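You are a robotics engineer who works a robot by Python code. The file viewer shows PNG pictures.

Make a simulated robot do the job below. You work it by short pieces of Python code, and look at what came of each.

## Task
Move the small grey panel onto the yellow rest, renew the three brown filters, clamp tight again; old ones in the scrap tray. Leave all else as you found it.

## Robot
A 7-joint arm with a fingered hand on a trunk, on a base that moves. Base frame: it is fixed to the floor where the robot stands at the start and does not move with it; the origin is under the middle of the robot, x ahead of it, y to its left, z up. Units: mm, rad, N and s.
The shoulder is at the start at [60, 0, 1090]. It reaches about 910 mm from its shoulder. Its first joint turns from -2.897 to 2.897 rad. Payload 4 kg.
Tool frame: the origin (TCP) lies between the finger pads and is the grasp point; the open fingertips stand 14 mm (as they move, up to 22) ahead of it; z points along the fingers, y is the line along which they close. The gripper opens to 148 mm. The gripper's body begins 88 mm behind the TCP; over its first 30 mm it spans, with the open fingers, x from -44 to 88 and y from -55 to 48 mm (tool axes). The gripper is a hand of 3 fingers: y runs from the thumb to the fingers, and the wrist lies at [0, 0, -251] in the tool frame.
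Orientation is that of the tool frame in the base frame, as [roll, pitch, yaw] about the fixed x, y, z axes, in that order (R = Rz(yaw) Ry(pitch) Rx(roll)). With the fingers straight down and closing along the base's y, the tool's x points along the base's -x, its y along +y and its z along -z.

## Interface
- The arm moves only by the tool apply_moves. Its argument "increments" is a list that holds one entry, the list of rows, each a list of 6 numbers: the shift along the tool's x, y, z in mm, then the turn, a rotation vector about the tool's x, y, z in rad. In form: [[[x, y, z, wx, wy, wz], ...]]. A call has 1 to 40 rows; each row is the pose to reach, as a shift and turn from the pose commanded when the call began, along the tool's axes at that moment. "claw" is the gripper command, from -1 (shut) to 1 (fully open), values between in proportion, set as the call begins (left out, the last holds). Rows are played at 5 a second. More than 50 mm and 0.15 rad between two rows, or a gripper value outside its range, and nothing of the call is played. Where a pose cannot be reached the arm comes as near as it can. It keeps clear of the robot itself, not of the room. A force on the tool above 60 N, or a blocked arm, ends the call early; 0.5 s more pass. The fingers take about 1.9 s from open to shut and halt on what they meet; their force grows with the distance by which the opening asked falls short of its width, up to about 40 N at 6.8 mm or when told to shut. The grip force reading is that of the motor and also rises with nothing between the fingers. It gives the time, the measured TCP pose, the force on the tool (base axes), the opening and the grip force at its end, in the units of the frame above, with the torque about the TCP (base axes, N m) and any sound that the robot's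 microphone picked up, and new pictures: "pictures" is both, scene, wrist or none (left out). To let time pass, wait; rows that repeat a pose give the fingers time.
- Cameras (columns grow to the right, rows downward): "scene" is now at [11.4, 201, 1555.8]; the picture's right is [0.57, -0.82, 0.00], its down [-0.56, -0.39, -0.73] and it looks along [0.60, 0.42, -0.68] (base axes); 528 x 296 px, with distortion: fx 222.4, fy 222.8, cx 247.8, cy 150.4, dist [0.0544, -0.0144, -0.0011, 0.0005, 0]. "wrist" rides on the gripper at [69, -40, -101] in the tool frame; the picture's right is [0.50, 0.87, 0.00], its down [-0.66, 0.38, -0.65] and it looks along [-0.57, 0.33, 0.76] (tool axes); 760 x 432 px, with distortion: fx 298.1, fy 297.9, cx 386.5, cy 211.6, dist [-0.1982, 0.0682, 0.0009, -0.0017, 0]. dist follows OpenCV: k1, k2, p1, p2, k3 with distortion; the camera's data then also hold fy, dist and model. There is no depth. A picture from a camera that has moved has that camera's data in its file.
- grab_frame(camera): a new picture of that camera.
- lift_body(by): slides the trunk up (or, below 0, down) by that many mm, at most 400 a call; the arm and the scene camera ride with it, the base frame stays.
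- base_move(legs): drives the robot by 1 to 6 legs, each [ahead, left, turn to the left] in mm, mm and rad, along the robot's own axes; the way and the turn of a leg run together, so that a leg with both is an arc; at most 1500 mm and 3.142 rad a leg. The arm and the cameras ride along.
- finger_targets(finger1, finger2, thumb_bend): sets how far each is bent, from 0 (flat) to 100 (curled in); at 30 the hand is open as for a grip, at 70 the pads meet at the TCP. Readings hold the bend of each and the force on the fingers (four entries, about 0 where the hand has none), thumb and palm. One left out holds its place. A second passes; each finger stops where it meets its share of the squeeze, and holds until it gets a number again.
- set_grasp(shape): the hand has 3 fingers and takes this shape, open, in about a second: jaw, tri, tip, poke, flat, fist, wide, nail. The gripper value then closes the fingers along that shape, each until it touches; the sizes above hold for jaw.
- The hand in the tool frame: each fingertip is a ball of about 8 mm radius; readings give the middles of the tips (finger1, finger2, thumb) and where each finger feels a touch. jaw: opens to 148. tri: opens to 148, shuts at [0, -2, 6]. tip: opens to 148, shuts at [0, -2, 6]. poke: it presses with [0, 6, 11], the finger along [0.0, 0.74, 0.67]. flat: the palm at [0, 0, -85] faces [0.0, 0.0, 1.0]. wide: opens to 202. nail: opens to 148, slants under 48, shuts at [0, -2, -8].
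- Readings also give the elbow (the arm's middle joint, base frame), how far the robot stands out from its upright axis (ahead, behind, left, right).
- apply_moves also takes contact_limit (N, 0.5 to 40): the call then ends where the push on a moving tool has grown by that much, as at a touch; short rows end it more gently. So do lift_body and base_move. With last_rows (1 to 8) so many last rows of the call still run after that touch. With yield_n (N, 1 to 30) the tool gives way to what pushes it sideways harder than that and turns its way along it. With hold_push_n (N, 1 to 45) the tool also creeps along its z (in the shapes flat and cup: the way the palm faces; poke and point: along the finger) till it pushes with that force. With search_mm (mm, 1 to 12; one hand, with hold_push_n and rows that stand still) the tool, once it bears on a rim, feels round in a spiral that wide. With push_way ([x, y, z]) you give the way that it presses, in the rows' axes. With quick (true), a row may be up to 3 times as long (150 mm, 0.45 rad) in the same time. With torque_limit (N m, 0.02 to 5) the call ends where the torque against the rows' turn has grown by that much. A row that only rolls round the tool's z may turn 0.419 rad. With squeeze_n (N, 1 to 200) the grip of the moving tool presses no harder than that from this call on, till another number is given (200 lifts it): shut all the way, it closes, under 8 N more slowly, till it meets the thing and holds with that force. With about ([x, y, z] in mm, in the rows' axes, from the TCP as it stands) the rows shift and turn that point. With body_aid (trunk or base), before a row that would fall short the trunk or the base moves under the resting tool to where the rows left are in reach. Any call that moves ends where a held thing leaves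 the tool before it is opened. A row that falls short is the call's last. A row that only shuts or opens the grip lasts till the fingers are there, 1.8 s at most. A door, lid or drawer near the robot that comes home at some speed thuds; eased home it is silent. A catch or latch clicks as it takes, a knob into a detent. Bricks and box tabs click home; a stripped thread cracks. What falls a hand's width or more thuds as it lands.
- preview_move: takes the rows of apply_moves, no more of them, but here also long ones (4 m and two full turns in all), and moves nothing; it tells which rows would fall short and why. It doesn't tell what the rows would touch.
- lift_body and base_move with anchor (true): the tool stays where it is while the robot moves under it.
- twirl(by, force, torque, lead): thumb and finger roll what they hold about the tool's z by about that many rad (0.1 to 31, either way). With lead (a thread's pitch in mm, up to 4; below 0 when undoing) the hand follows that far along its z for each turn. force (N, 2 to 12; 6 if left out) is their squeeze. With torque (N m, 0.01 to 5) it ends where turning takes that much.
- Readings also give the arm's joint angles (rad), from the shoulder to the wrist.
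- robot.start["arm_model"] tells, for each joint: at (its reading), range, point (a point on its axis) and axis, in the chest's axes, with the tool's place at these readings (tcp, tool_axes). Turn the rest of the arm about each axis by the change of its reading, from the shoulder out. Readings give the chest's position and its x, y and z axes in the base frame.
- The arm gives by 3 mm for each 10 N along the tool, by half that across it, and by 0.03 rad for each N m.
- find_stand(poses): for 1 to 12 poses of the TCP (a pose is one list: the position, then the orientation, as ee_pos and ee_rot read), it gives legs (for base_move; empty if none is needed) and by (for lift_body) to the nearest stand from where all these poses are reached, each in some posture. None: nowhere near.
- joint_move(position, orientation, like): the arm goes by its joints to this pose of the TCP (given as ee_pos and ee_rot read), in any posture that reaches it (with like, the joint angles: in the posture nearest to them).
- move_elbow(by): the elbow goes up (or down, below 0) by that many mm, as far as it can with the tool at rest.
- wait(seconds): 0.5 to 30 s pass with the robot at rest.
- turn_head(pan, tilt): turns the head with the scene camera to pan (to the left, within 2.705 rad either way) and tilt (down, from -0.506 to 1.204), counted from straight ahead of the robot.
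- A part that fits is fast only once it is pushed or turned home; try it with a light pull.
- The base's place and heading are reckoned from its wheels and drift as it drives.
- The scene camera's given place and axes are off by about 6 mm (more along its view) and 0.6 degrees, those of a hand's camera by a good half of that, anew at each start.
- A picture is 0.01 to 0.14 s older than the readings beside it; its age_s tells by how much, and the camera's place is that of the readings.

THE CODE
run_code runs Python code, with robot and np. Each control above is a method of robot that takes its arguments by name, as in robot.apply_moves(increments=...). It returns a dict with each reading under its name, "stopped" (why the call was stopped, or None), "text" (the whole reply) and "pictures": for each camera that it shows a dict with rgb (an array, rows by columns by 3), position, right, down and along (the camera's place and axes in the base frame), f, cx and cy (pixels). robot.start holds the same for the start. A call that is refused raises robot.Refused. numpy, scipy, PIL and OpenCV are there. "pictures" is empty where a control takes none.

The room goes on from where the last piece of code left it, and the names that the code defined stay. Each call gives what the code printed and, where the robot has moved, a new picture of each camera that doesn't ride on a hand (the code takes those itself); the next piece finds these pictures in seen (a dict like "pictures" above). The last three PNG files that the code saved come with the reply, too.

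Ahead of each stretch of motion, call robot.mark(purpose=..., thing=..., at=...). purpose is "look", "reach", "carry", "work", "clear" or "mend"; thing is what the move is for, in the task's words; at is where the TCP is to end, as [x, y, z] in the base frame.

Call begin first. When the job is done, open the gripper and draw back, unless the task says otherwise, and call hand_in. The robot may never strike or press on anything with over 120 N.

Request:
begin()

```text
The code runs in /workdir/runs/start0.
t: 0.0
ee_pos: [297.5, 128.8, 1170.4]
ee_rot: [3.142, -0.001, -3.142]
contact_force: [-0.5, -0.2, 0.3]
wrist_torque: [0.02, 0.04, 0.01]
opening: 148.1
grip_force: 0.1
shape: jaw
bend: [30.0, 30.0, 30.0]
finger forces: [0.0, 0.1, 0.1, 0.0, 0.0, 0.0]
fingertips: [[70.7, 40.7, 6.2], [-70.8, 41.3, 5.7], [0.3, -82.0, 5.9]]
joint angles: [-0.503, -0.272, -0.005, 1.965, -0.002, 1.449, -1.072]
elbow: [9.2, -28.3, 1424.1]
trunk travel left (down, up): [-525.0, 65.0]
robot x, y, heading: [0.0, -1.2, -0.005]
stands out: [380.0, 285.0, 334.0, 261.0]
chest position: [-0.4, -0.9, 1090.0]
chest axes: [[1.0, 0.0, 0.0], [0.0, 1.0, -0.0001], [0.0, 0.0001, 1.0]]
head pan, tilt: [0.609, 0.75]
at 0 s; pictures: scene
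```

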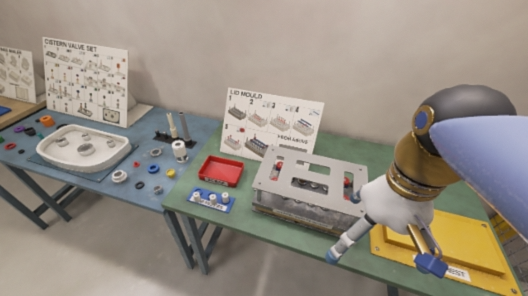

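```python
import numpy as np, cv2, os
from PIL import Image
print(os.getcwd())
print({k:(v if k!='pictures' else None) for k,v in robot.start.items()})
r=robot.grab_frame(camera='scene')
print(r.keys())
p=r['pictures']['scene']
print({k:v for k,v in p.items() if k!='rgb'})
def save(p,name,s=1,crop=None):
    a=p['rgb'] if isinstance(p,dict) else p
    a=np.asarray(a)
    if crop is not None:
        x0,y0,x1,y1=crop; a=a[y0:y1,x0:x1]
    if s!=1: a=cv2.resize(a,None,fx=s,fy=s,interpolation=cv2.INTER_CUBIC)
    Image.fromarray(a).save(name)
S0=p
save(p,'s0.png',3)
r=robot.grab_frame(camera='wrist')
W0=r['pictures']['wrist']
print({k:v for k,v in W0.items() if k!='rgb'})
save(W0,'w0.png',2)
```

```text
/workdir/runs/start0
{'stopped': None, 'text': 't: 0.0\nee_pos: [297.5, 128.8, 1170.4]\nee_rot: [3.142, -0.001, -3.142]\ncontact_force: [-0.5, -0.2, 0.3]\nwrist_torque: [0.02, 0.04, 0.01]\nopening: 148.1\ngrip_force: 0.1\nshape: jaw\nbend: [30.0, 30.0, 30.0]\nfinger forces: [0.0, 0.1, 0.1, 0.0, 0.0, 0.0]\nfingertips: [[70.7, 40.7, 6.2], [-70.8, 41.3, 5.7], [0.3, -82.0, 5.9]]\njoint angles: [-0.503, -0.272, -0.005, 1.965, -0.002, 1.449, -1.072]\nelbow: [9.2, -28.3, 1424.1]\ntrunk travel left (down, up): [-525.0, 65.0]\nrobot x, y, heading: [0.0, -1.2, -0.005]\nstands out: [380.0, 285.0, 334.0, 261.0]\nchest position: [-0.4, -0.9, 1090.0]\nchest axes: [[1.0, 0.0, 0.0], [0.0, 1.0, -0.0001], [0.0, 0.0001, 1.0]]\nhead pan, tilt: [0.609, 0.75]', 't': 0.0, 'ee_pos': [297.5, 128.8, 1170.4], 'ee_rot': [3.142, -0.001, -3.142], 'contact_force': [-0.5, -0.2, 0.3], 'wrist_torque': [0.02, 0.04, 0.01], 'opening': 148.1, 'grip_force': 0.1, 'shape': 'jaw', 'bend': [30.0, 30.0, 30.0], 'finger forces': [0.0, 0.1, 0.1, 0.0, 0.0, 0.0], 'fingertips': [[70.7, 40.7, 6.2], [-70.8, 41.3, 5.7], [0.3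, -82.0, 5.9]], 'joint angles': [-0.503, -0.272, -0.005, 1.965, -0.002, 1.449, -1.072], 'elbow': [9.2, -28.3, 1424.1], 'trunk travel left (down, up)': [-525.0, 65.0], 'robot x, y, heading': [0.0, -1.2, -0.005], 'stands out': [380.0, 285.0, 334.0, 261.0], 'chest position': [-0.4, -0.9, 1090.0], 'chest axes': [[1.0, 0.0, 0.0], [0.0, 1.0, -0.0001], [0.0, 0.0001, 1.0]], 'head pan, tilt': [0.609, 0.75], 'pictures': None, 'arm_model': {'at': [-0.50283, -0.27279, -0.00471, 1.96507, -0.0014, 1.44915, -1.07216], 'range': [[-2.86234, 2.86234], [-1.46608, 2.05949], [-2.56563, 2.56563], [0.03491, 2.56563], [-2.86234, 2.86234], [-2.00713, 2.00713], [-3.00197, 3.00197]], 'point': [[60.0, -0.1, -161.7], [60.0, -0.1, 0.2], [36.2, -13.2, 97.4], [11.5, -27.0, 334.2], [105.6, 24.2, 357.9], [297.3, 128.6, 331.2], [297.3, 128.6, 261.2]], 'axis': [[0.0, 0.0001, -1.0], [-0.482, 0.8762, 0.0001], [-0.236, -0.1299, 0.963], [-0.4781, 0.8783, 0.0013], [0.8718, 0.4747, -0.1213], [-0.4782, 0.8783, 0.0], [0.0, 0.0, -1.0]], 'slides': [False, False, False, False, False, False, False], 'tcp': [297.3, 128.6, 80.5], 'tool_axes': [[-1.0, 0.0001, 0.0], [0.0001, 1.0, 0.0], [0.0, 0.0, -1.0]]}}
dict_keys(['stopped', 'text', 'taken', 'pictures'])
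{'position': array([  11.4,  201. , 1555.8]), 'right': array([ 5.722e-01, -8.201e-01,  1.000e-04]), 'down': array([-0.5593, -0.3903, -0.7314]), 'along': array([ 0.5998,  0.4184, -0.682 ]), 'f': 222.4, 'cx': 247.8, 'cy': 150.4, 'fy': 222.8, 'dist': array([ 0.0544, -0.0144, -0.0011,  0.0005,  0.    ]), 'model': 'radial', 'age_s': 0.025}
{'position': array([ 229.4,   90.4, 1271.9]), 'right': array([-5.000e-01,  8.661e-01, -2.000e-04]), 'down': array([0.6565, 0.3791, 0.6521]), 'along': array([ 0.5649,  0.3259, -0.7581]), 'f': 298.1, 'cx': 386.5, 'cy': 211.6, 'fy': 297.9, 'dist': array([-0.1982,  0.0682,  0.0009, -0.0017,  0.    ]), 'model': 'radial', 'age_s': 0.049}
at 0 s; pictures: s0.png, w0.png
```

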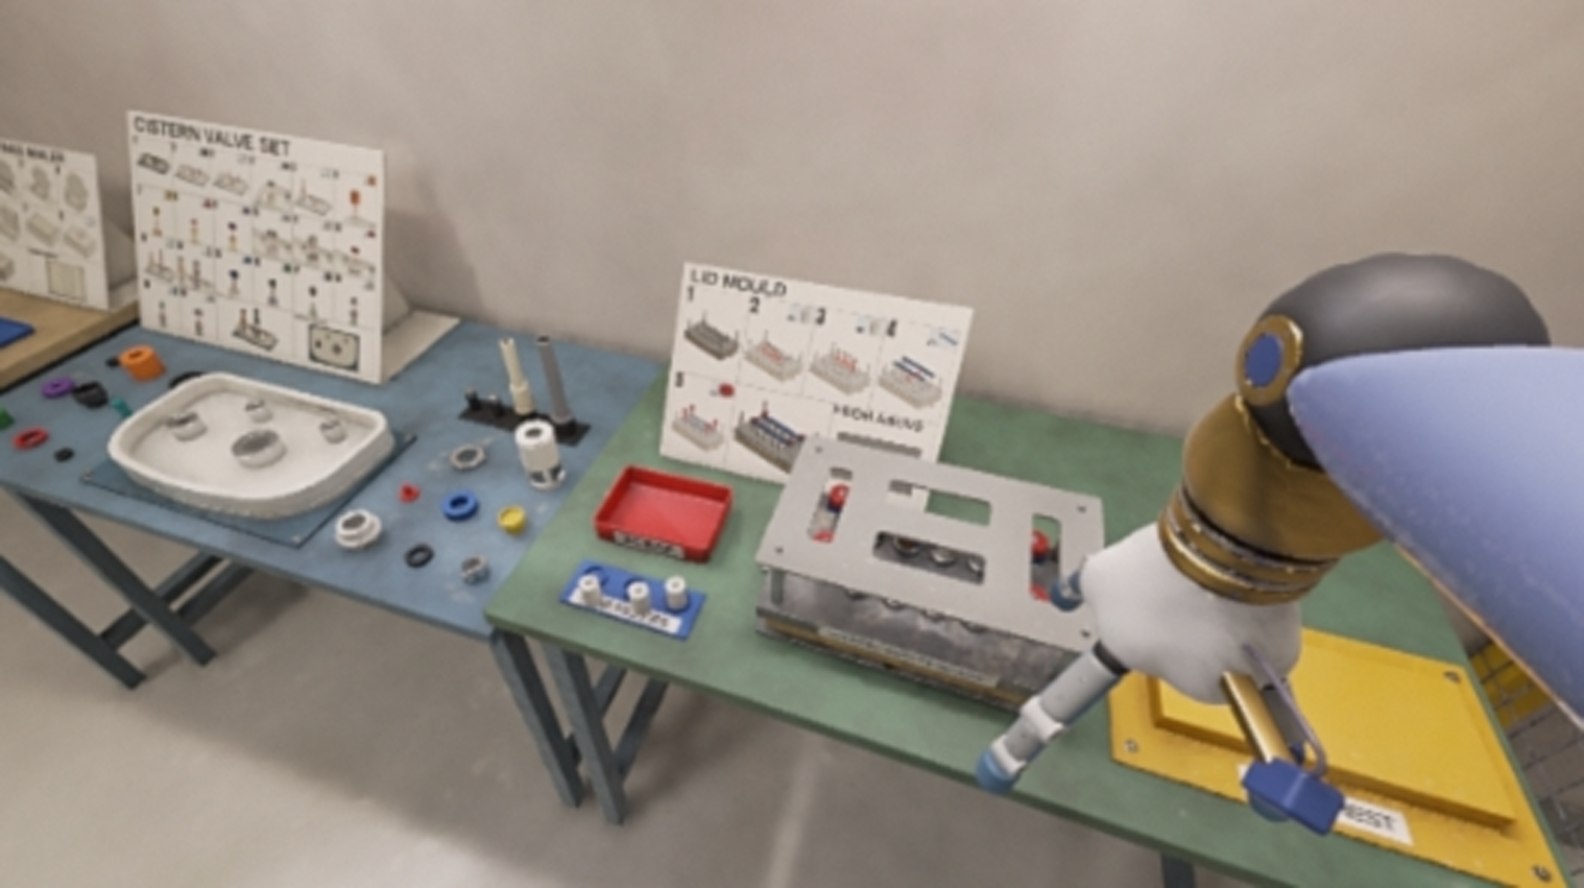

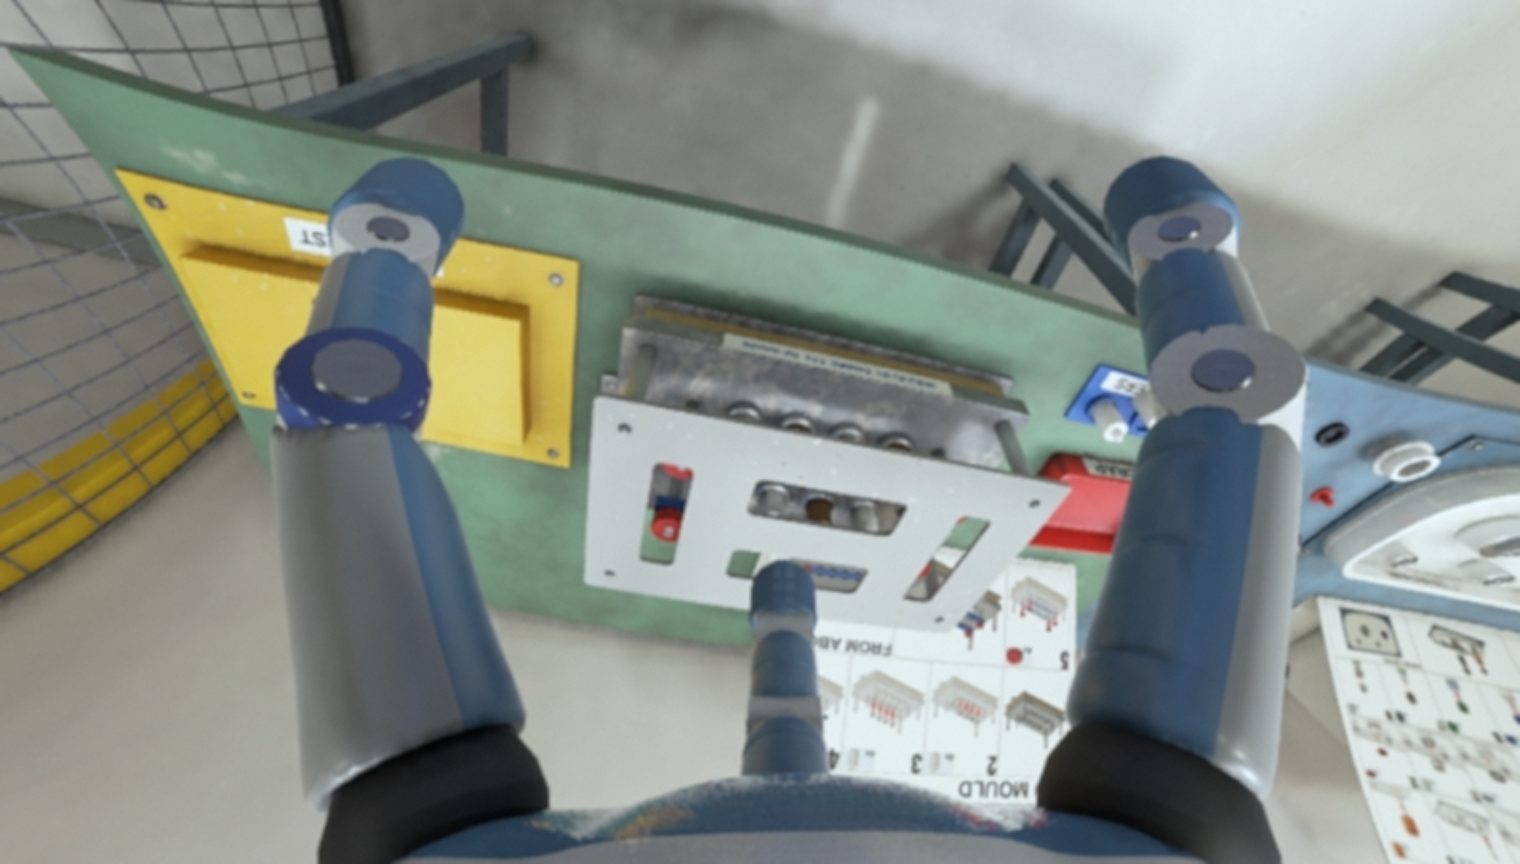

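```python
from scipy.spatial.transform import Rotation as Rot
def Kd(p):
    return np.array([[p['f'],0,p['cx']],[0,p['fy'],p['cy']],[0,0,1.]]),np.array(p['dist'],float)
def Rc(p):
    R=np.array([p['right'],p['down'],p['along']],float).T
    u,s,vt=np.linalg.svd(R); return u@vt
def ray(p,uv):
    K,d=Kd(p)
    x=cv2.undistortPointsIter(np.array([[uv]],float),K,d,None,None,(cv2.TERM_CRITERIA_COUNT|cv2.TERM_CRITERIA_EPS,100,1e-9))[0,0]
    v=Rc(p)@np.array([x[0],x[1],1.]); return np.array(p['position'],float),v/np.linalg.norm(v)
def onz(p,uv,z):
    o,v=ray(p,uv); return o+v*(z-o[2])/v[2]
def proj(p,P):
    K,d=Kd(p); P=np.atleast_2d(np.array(P,float))
    X=(P-p['position'])@Rc(p)
    return cv2.projectPoints(X,np.zeros(3),np.zeros(3),K,d)[0][:,0]
def tri(*obs):
    A=np.zeros((3,3));b=np.zeros(3);rs=[]
    for p,uv in obs:
        o,v=ray(p,uv);M=np.eye(3)-np.outer(v,v);A+=M;b+=M@o;rs.append((o,M))
    X=np.linalg.solve(A,b)
    return X.round(1),[round(float(np.linalg.norm(M@(X-o))),1) for o,M in rs]
def avg(cam,n=8):
    ps=[robot.grab_frame(camera=cam)['pictures'][cam] for i in range(n)]
    p=dict(ps[0]); p['rgb']=np.mean([q['rgb'].astype(float) for q in ps],0).round().astype(np.uint8); return p
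S0=avg('scene');W0=avg('wrist')
save(S0,'a.png',8,(200,80,380,250))
a=W0['rgb'][130:420,270:600][::-1,::-1]
save(a,'b.png',5)
```

```text
at 0 s; pictures: a.png, b.png
```

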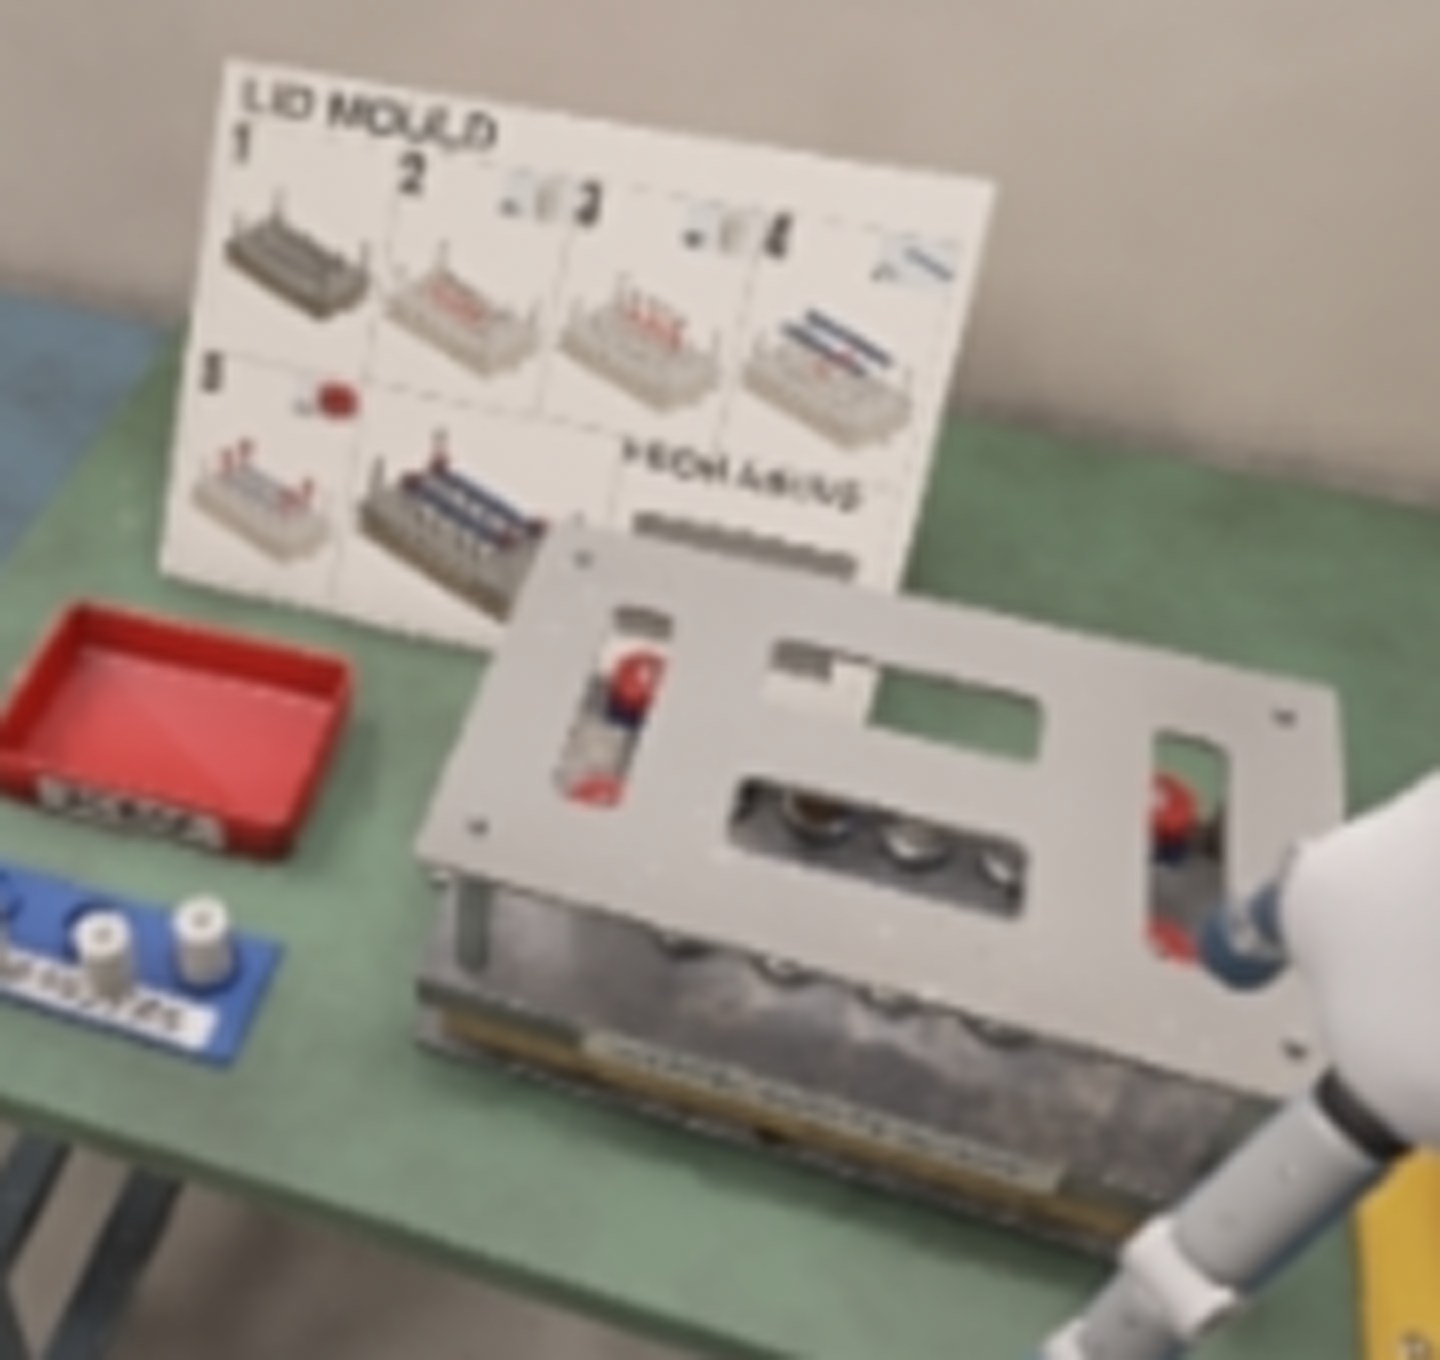

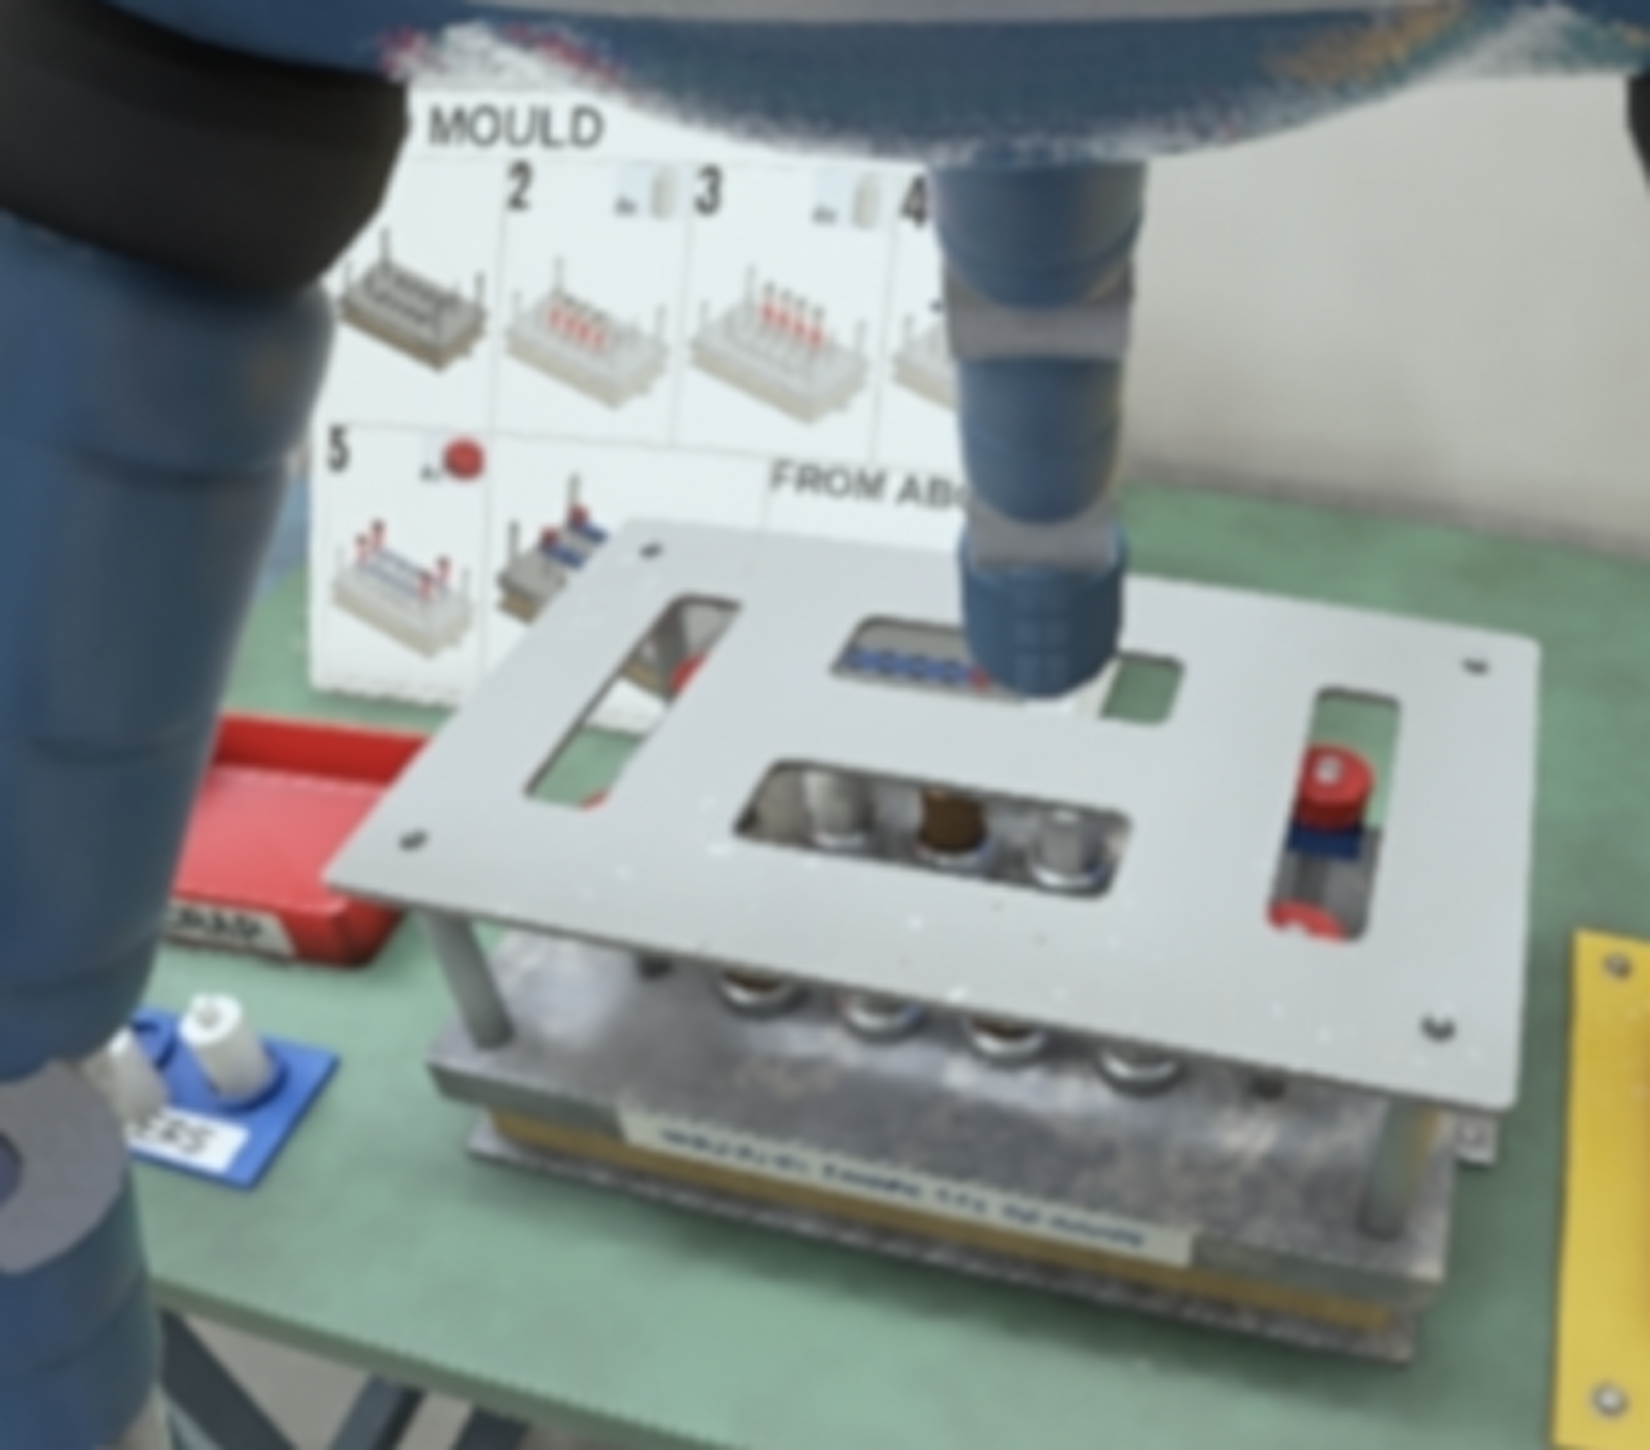

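```python
sa=lambda x,y:(200+(x+.5)/8-.5,80+(y+.5)/8-.5)
wb=lambda x,y:(599-((x+.5)/5-.5),419-((y+.5)/5-.5))
pts={'pinFL':((582,556),(651,550)),'pinFR':((1283,716),(1476,664)),'pinNL':((477,826),(413,838)),'pinNR':((1296,1048),(1438,1026)),
'cornNL':((415,852),(325,880)),'cornFR':((1336,690),(1540,640)),'cornFL':((560,522),(630,518)),
'newf3':((201,918),(209,1013)),'holderNR':((228,1066),(250,1190)),'holderFR':((285,944),(340,1056)),
'signBL':((162,572),(312,690)),'nutFR':((1160,795),(1330,768)),'baseNL':((418,1045),(468,1155)),'topNL':((418,985),(430,1062))}
for k,(a,b) in pts.items(): print(k,tri((S0,sa(*a)),(W0,wb(*b))))
save(S0,'a.png',8,(350,180,528,296))
save(W0['rgb'][60:260,40:320][::-1,::-1],'b.png',5)
```

```text
pinFL (array([590.4, 487.2, 969.4]), [1.8, 1.8])
pinFR (array([674.6, 182.5, 970.4]), [2.0, 2.0])
pinNL (array([420.4, 438.8, 971. ]), [2.2, 2.2])
pinNR (array([508. , 134.8, 969.1]), [1.6, 1.6])
cornNL (array([394.4, 453. , 969.3]), [1.2, 1.2])
cornFR (array([706.1, 167.8, 968.1]), [1.8, 1.8])
cornFL (array([600.6, 506.3, 974. ]), [1.4, 1.4])
newf3 (array([372.5, 557.5, 867.9]), [2.4, 2.4])
holderNR (array([337.4, 517.3, 823.5]), [1.1, 1.1])
holderFR (array([404.1, 535. , 825.8]), [0.6, 0.6])
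signBL (array([574.2, 757.4, 824.4]), [0.2, 0.2])
nutFR (array([623. , 212.9, 946.4]), [1.5, 1.5])
baseNL (array([396.2, 450.8, 824.5]), [1.1, 1.1])
topNL (array([397.9, 451.8, 874.3]), [3.4, 3.4])
at 0 s; pictures: a.png, b.png
```

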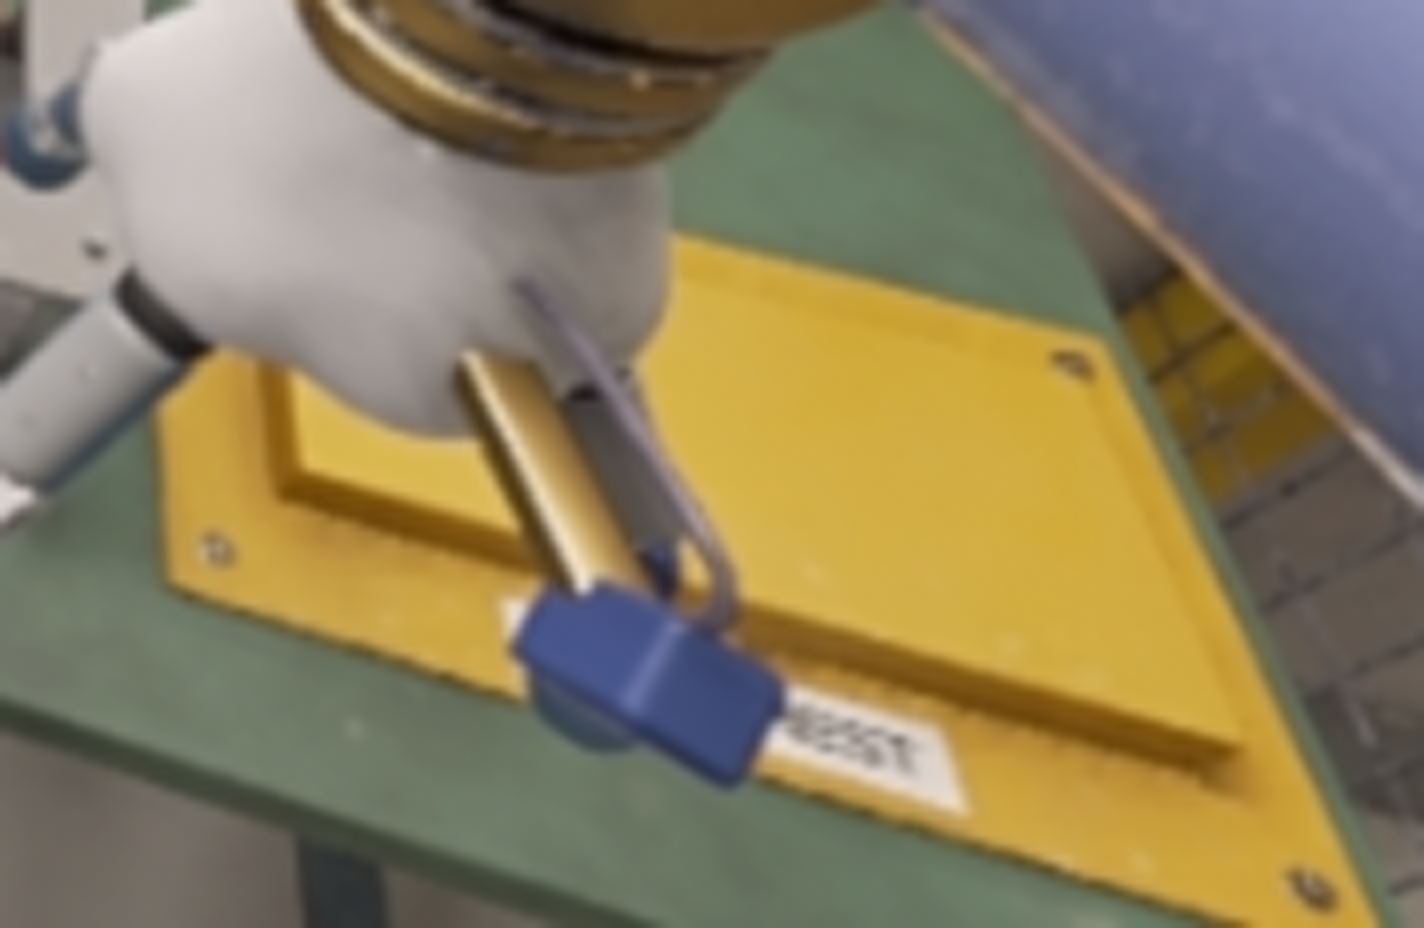

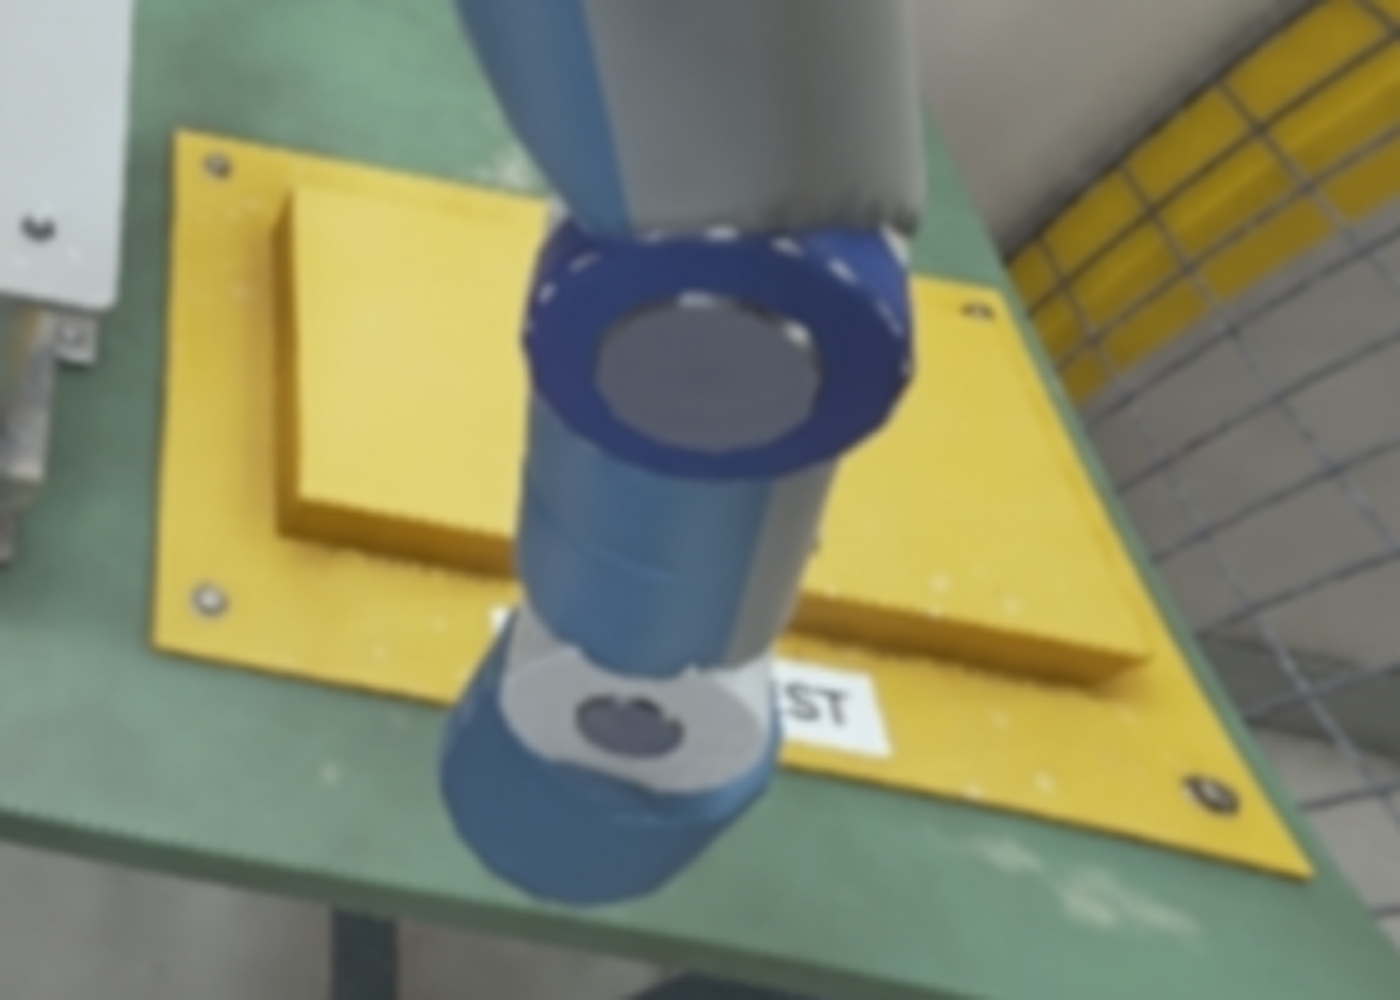

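```python
sa2=lambda x,y:(350+(x+.5)/8-.5,180+(y+.5)/8-.5)
wb2=lambda x,y:(319-((x+.5)/5-.5),259-((y+.5)/5-.5))
pts={'scrNL':((216,549),(209,599)),'scrNR':((1311,888),(1212,793)),'scrFR':((1071,364),(977,311)),'blkNL':((302,468),(301,499)),'blkNR':((1243,745),(1150,657)),'blkNLb':((282,497),(280,533))}
for k,(a,b) in pts.items(): print(k,tri((S0,sa2(*a)),(W0,wb2(*b))))
print('blkFL',onz(W0,wb2(295,187),845),'scrFL',onz(W0,wb2(217,165),826))
# mould frame: U to the right along the long side, V away from the robot
pins=np.array([[590.4,487.2],[674.6,182.5],[420.4,438.8],[508,134.8]])
C=pins.mean(0); U=(pins[1]-pins[0]+pins[3]-pins[2]); U/=np.linalg.norm(U); V=np.array([-U[1],U[0]])
print(C,U,V,np.arctan2(V[1],V[0]))
def M(u,v,z): return np.array([*(C+u*U+v*V),z])
def toM(P): d=np.array(P[:2])-C; return np.array([d@U,d@V,P[2]]).round(1)
def ortho(p,z,ur,vr,s=3,name=None,grid=20):
    us=np.arange(ur[0],ur[1],1/s); vs=np.arange(vr[1],vr[0],-1/s)
    uu,vv=np.meshgrid(us,vs)
    P=np.stack([C[0]+uu*U[0]+vv*V[0],C[1]+uu*U[1]+vv*V[1],np.full_like(uu,z)],-1).reshape(-1,3)
    X=(P-p['position'])@Rc(p); x=X[:,0]/X[:,2]; y=X[:,1]/X[:,2]; r2=x*x+y*y
    k1,k2,p1,p2,k3=p['dist']; f=1+k1*r2+k2*r2*r2
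    xd=x*f+2*p1*x*y+p2*(r2+2*x*x); yd=y*f+p1*(r2+2*y*y)+2*p2*x*y
    mu=(p['f']*xd+p['cx']); mv=(p['fy']*yd+p['cy']); bad=(X[:,2]<=0)|(r2>3.2); mu[bad]=-50
    im=cv2.remap(np.ascontiguousarray(p['rgb']),mu.reshape(uu.shape).astype(np.float32),mv.reshape(uu.shape).astype(np.float32),cv2.INTER_CUBIC)
    if grid:
        ov=im.copy()
        for u in range(int(np.ceil(ur[0]/grid))*grid,int(ur[1]),grid):
            x=int(round((u-ur[0])*s)); cv2.line(ov,(x,0),(x,im.shape[0]),(0,255,255),1); cv2.putText(im,str(u),(x+2,12),0,.4,(255,0,255),1); cv2.putText(ov,str(u),(x+2,12),0,.4,(255,0,255),1)
        for v in range(int(np.ceil(vr[0]/grid))*grid,int(vr[1]),grid):
            y=int(round((vr[1]-v)*s)); cv2.line(ov,(0,y),(im.shape[1],y),(0,255,255),1); cv2.putText(im,str(v),(2,y-2),0,.4,(255,0,255),1); cv2.putText(ov,str(v),(2,y-2),0,.4,(255,0,255),1)
        im=cv2.addWeighted(im,.7,ov,.3,0)
    if name: Image.fromarray(im).save(name)
    return im
ortho(S0,970,(-200,200),(-130,130),3.5,'a.png');ortho(W0,970,(-200,200),(-130,130),3.5,'b.png')
ortho(S0,823,(-460,660),(-260,380),1.4,'c.png',grid=50);
```

```text
scrNL (array([526.7,  40.8, 805.8]), [0.7, 0.7])
scrNR (array([ 604.5, -284.1,  828.7]), [0.2, 0.2])
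scrFR (array([ 801.9, -225.2,  830.7]), [0.3, 0.3])
blkNL (array([558.7,  27. , 838.9]), [0.3, 0.3])
blkNR (array([ 625.2, -251. ,  857.4]), [0.0, 0.0])
blkNLb (array([550.2,  28.3, 826.9]), [0.5, 0.5])
blkFL [698.55058646  67.4626865  845.        ] scrFL [714.44767947 100.0591828  826.        ]
[548.35  310.825] [ 0.27162915 -0.962402  ] [0.962402   0.27162915] 0.2750854231418998
at 0 s; pictures: a.png, b.png, c.png
```

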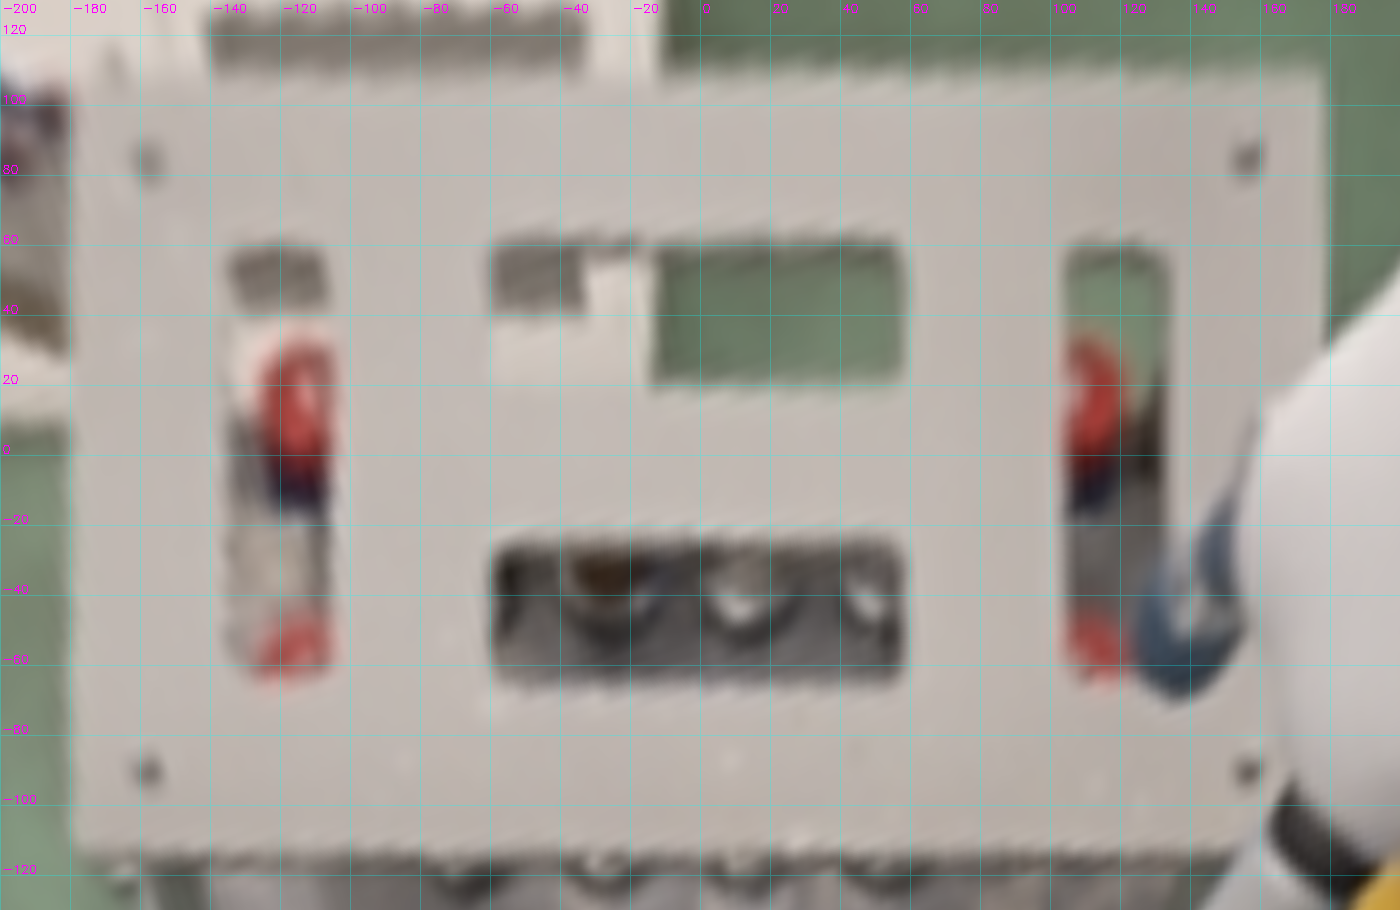

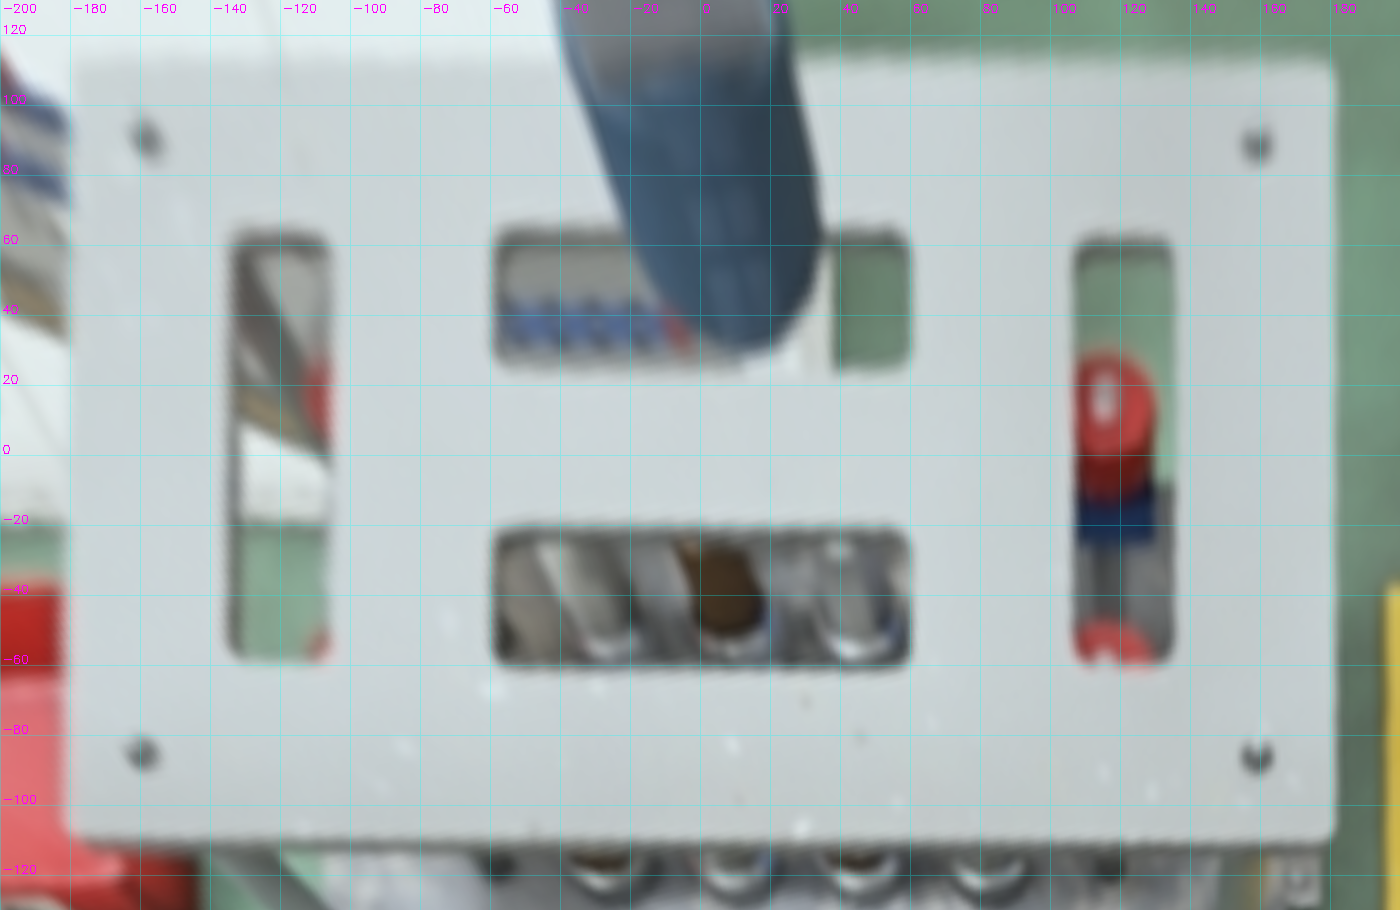

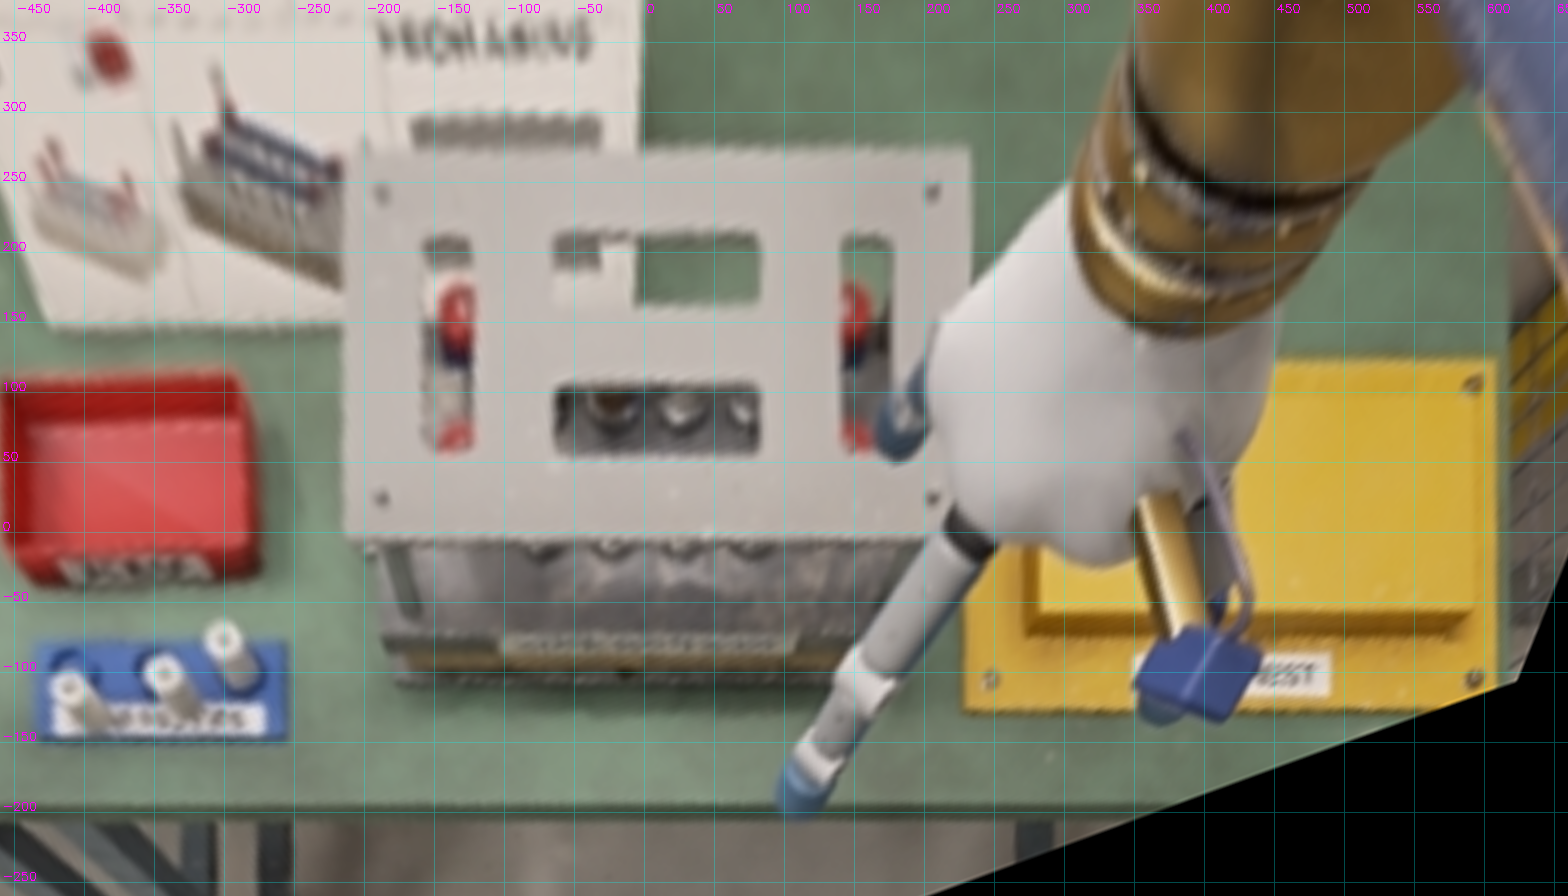

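```python
import time,pickle
class St: pass
st=St(); st.r=robot.start; st.log=[]
def pose(r=None):
    r=r or st.r
    return np.array(r['ee_pos'],float),Rot.from_euler('xyz',r['ee_rot']).as_matrix()
def Rdown(az):
    # tool z down, tool y along azimuth az (base frame)
    y=np.array([np.cos(az),np.sin(az),0]); z=np.array([0,0,-1.]); return np.array([np.cross(y,z),y,z]).T
AZ=np.arctan2(V[1],V[0])
def show(r,full=False):
    P,R=pose(r)
    print('t',r['t'],'stopped',r['stopped'],'| pos',r['ee_pos'],'M',toM(P),'az-AZ %.3f'%((np.arctan2(R[1,1],R[0,1])-AZ+np.pi)%(2*np.pi)-np.pi),'tilt',R[:2,2].round(3),'| F',r['contact_force'],'T',r['wrist_torque'],'| open',r['opening'],'grip',r['grip_force'],'ff',r['finger forces'])
    known=('t:','ee_pos','ee_rot','contact_force','wrist_torque','opening','grip_force','shape','bend','finger forces','fingertips','joint angles','elbow','trunk travel','robot x','stands out','chest','head pan')
    for l in r['text'].split('\n'):
        if full or not l.startswith(known): print('   ',l)
def upd(r,quiet=False):
    st.r=r; st.log.append({k:v for k,v in r.items() if k!='pictures'})
    if not quiet: show(r)
    return r
def plan(wps,R1=None,v=40,acc=14,w=0.13,rad=30,P0=None,R0=None,rot_span=(0,1),vend=None):
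    """rows (base poses) along a polyline with rounded corners; v mm per row"""
    if P0 is None: P0,R0=pose()
    if R1 is None: R1=R0
    pts=[P0]+[np.array(p,float) for p in wps]
    dense=[pts[0]]
    for i in range(1,len(pts)-1):
        a,b,c=pts[i-1],pts[i],pts[i+1]
        la,lc=np.linalg.norm(a-b),np.linalg.norm(c-b)
        ra=min(rad,la*(0.5 if i>1 else 0.7)); rc=min(rad,lc*(0.5 if i<len(pts)-2 else 0.7))
        s=b+(a-b)/la*ra; e=b+(c-b)/lc*rc
        for t in np.linspace(0,1,12): dense.append((1-t)**2*s+2*t*(1-t)*b+t*t*e)
    dense.append(pts[-1]); dense=np.array(dense)
    sl=np.r_[0,np.cumsum(np.linalg.norm(np.diff(dense,axis=0),axis=1))]; L=sl[-1]
    rv=Rot.from_matrix(R0.T@R1).as_rotvec(); ang=np.linalg.norm(rv)
    fr=rot_span[1]-rot_span[0]
    vm=min(v/max(L,1e-6),w*fr/max(ang,1e-6)); am=min(acc/max(L,1e-6),0.06*fr/max(ang,1e-6))
    if vm*vm/am>1: vm=np.sqrt(am)
    ta=vm/am; T=1/vm+ta; n=max(1,int(np.ceil(T)))
    out=[]
    for k in range(1,n+1):
        t=T*k/n
        f=0.5*am*t*t if t<ta else (1-0.5*am*(T-t)**2 if t>T-ta else 0.5*am*ta*ta+vm*(t-ta))
        P=np.array([np.interp(f*L,sl,dense[:,j]) for j in range(3)])
        g=np.clip((f-rot_span[0])/fr,0,1)
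        out.append((P,R0@Rot.from_rotvec(rv*g).as_matrix()))
    return out
def rows_of(ps,P0=None,R0=None):
    if P0 is None: P0,R0=pose()
    return [[*map(float,R0.T@(P-P0)),*map(float,Rot.from_matrix(R0.T@R).as_rotvec())] for P,R in ps]
def claw_of(op): return float(np.clip(op/148*2-1,-1,1))
def go(wps,R1=None,op=None,v=40,acc=14,rad=30,rot_span=(0,1),**kw):
    rows=rows_of(plan(wps,R1,v=v,acc=acc,rad=rad,rot_span=rot_span))
    assert len(rows)<=40,len(rows)
    if op is not None: kw['claw']=claw_of(op)
    return upd(robot.apply_moves(increments=[rows],**kw))
def prev(wps,R1=None,**kw):
    print(robot.preview_move(increments=[rows_of(plan(wps,R1,**kw))])['text'])
def mark(p,t,at): robot.mark(purpose=p,thing=t,at=[float(x) for x in at])
prev([M(0,10,1045),M(0,10,975),M(0,10,1030),M(418,10,1030),M(418,10,865)],Rdown(AZ),rot_span=(0,.3),v=45)
```

```text
every row is in reach
fingertips at the last pose, as now bent (base frame): [[692.0, -9.0, 859.0], [730.0, -146.0, 859.0], [593.0, -111.0, 859.0]]
at 0 s; pictures: scene
```

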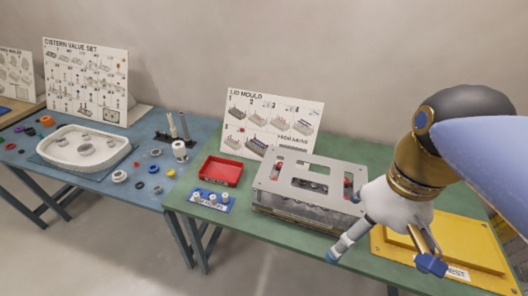

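```python
mark('reach','small grey panel',M(0,11,1035))
r=go([M(0,0,1085),M(0,11,1035)],Rdown(AZ),op=84,rad=60,rot_span=(0,.85))
show(r,True)
W1=avg('wrist',4); save(W1,'a.png',2)
ortho(W1,970,(-200,200),(-130,130),3.5,'b.png');
```

```text
t 3.4 stopped None | pos [558.6, 314.5, 1035.2] M [-8.0000e-01  1.0900e+01  1.0352e+03] az-AZ -0.001 tilt [-0.001  0.004] | F [-0.2, -0.3, -0.3] T [-0.01, -0.03, 0.0] | open 83.6 grip 0.1 ff [0.0, 0.1, 0.0, 0.0, 0.1, 0.1]
    joints allow a turn about the tool's z of: [2.967, -3.491]
t 3.4 stopped None | pos [558.6, 314.5, 1035.2] M [-8.0000e-01  1.0900e+01  1.0352e+03] az-AZ -0.001 tilt [-0.001  0.004] | F [-0.2, -0.3, -0.3] T [-0.01, -0.03, 0.0] | open 83.6 grip 0.1 ff [0.0, 0.1, 0.0, 0.0, 0.1, 0.1]
    t: 3.4
    ee_pos: [558.6, 314.5, 1035.2]
    ee_rot: [3.141, -0.004, 1.845]
    contact_force: [-0.2, -0.3, -0.3]
    wrist_torque: [-0.01, -0.03, 0.0]
    opening: 83.6
    grip_force: 0.1
    shape: jaw
    bend: [48.0, 48.0, 47.0]
    finger forces: [0.0, 0.1, 0.0, 0.0, 0.1, 0.1]
    fingertips: [[43.2, 24.0, 5.2], [-43.2, 25.7, 5.9], [-0.3, -50.0, 6.3]]
    joint angles: [-0.576, 0.789, -0.026, 0.946, 0.023, 1.407, 0.279]
    elbow: [282.7, 141.7, 1301.5]
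    joints allow a turn about the tool's z of: [2.967, -3.491]
    trunk travel left (down, up): [-525.0, 65.0]
    robot x, y, heading: [0.0, -1.2, -0.005]
    stands out: [621.0, 285.0, 396.0, 261.0]
    chest position: [-0.4, -0.8, 1090.0]
    chest axes: [[1.0, 0.0, 0.0], [0.0, 1.0, -0.0002], [0.0, 0.0002, 1.0]]
    head pan, tilt: [0.609, 0.75]
at 3 s; pictures: scene, a.png, b.png
```

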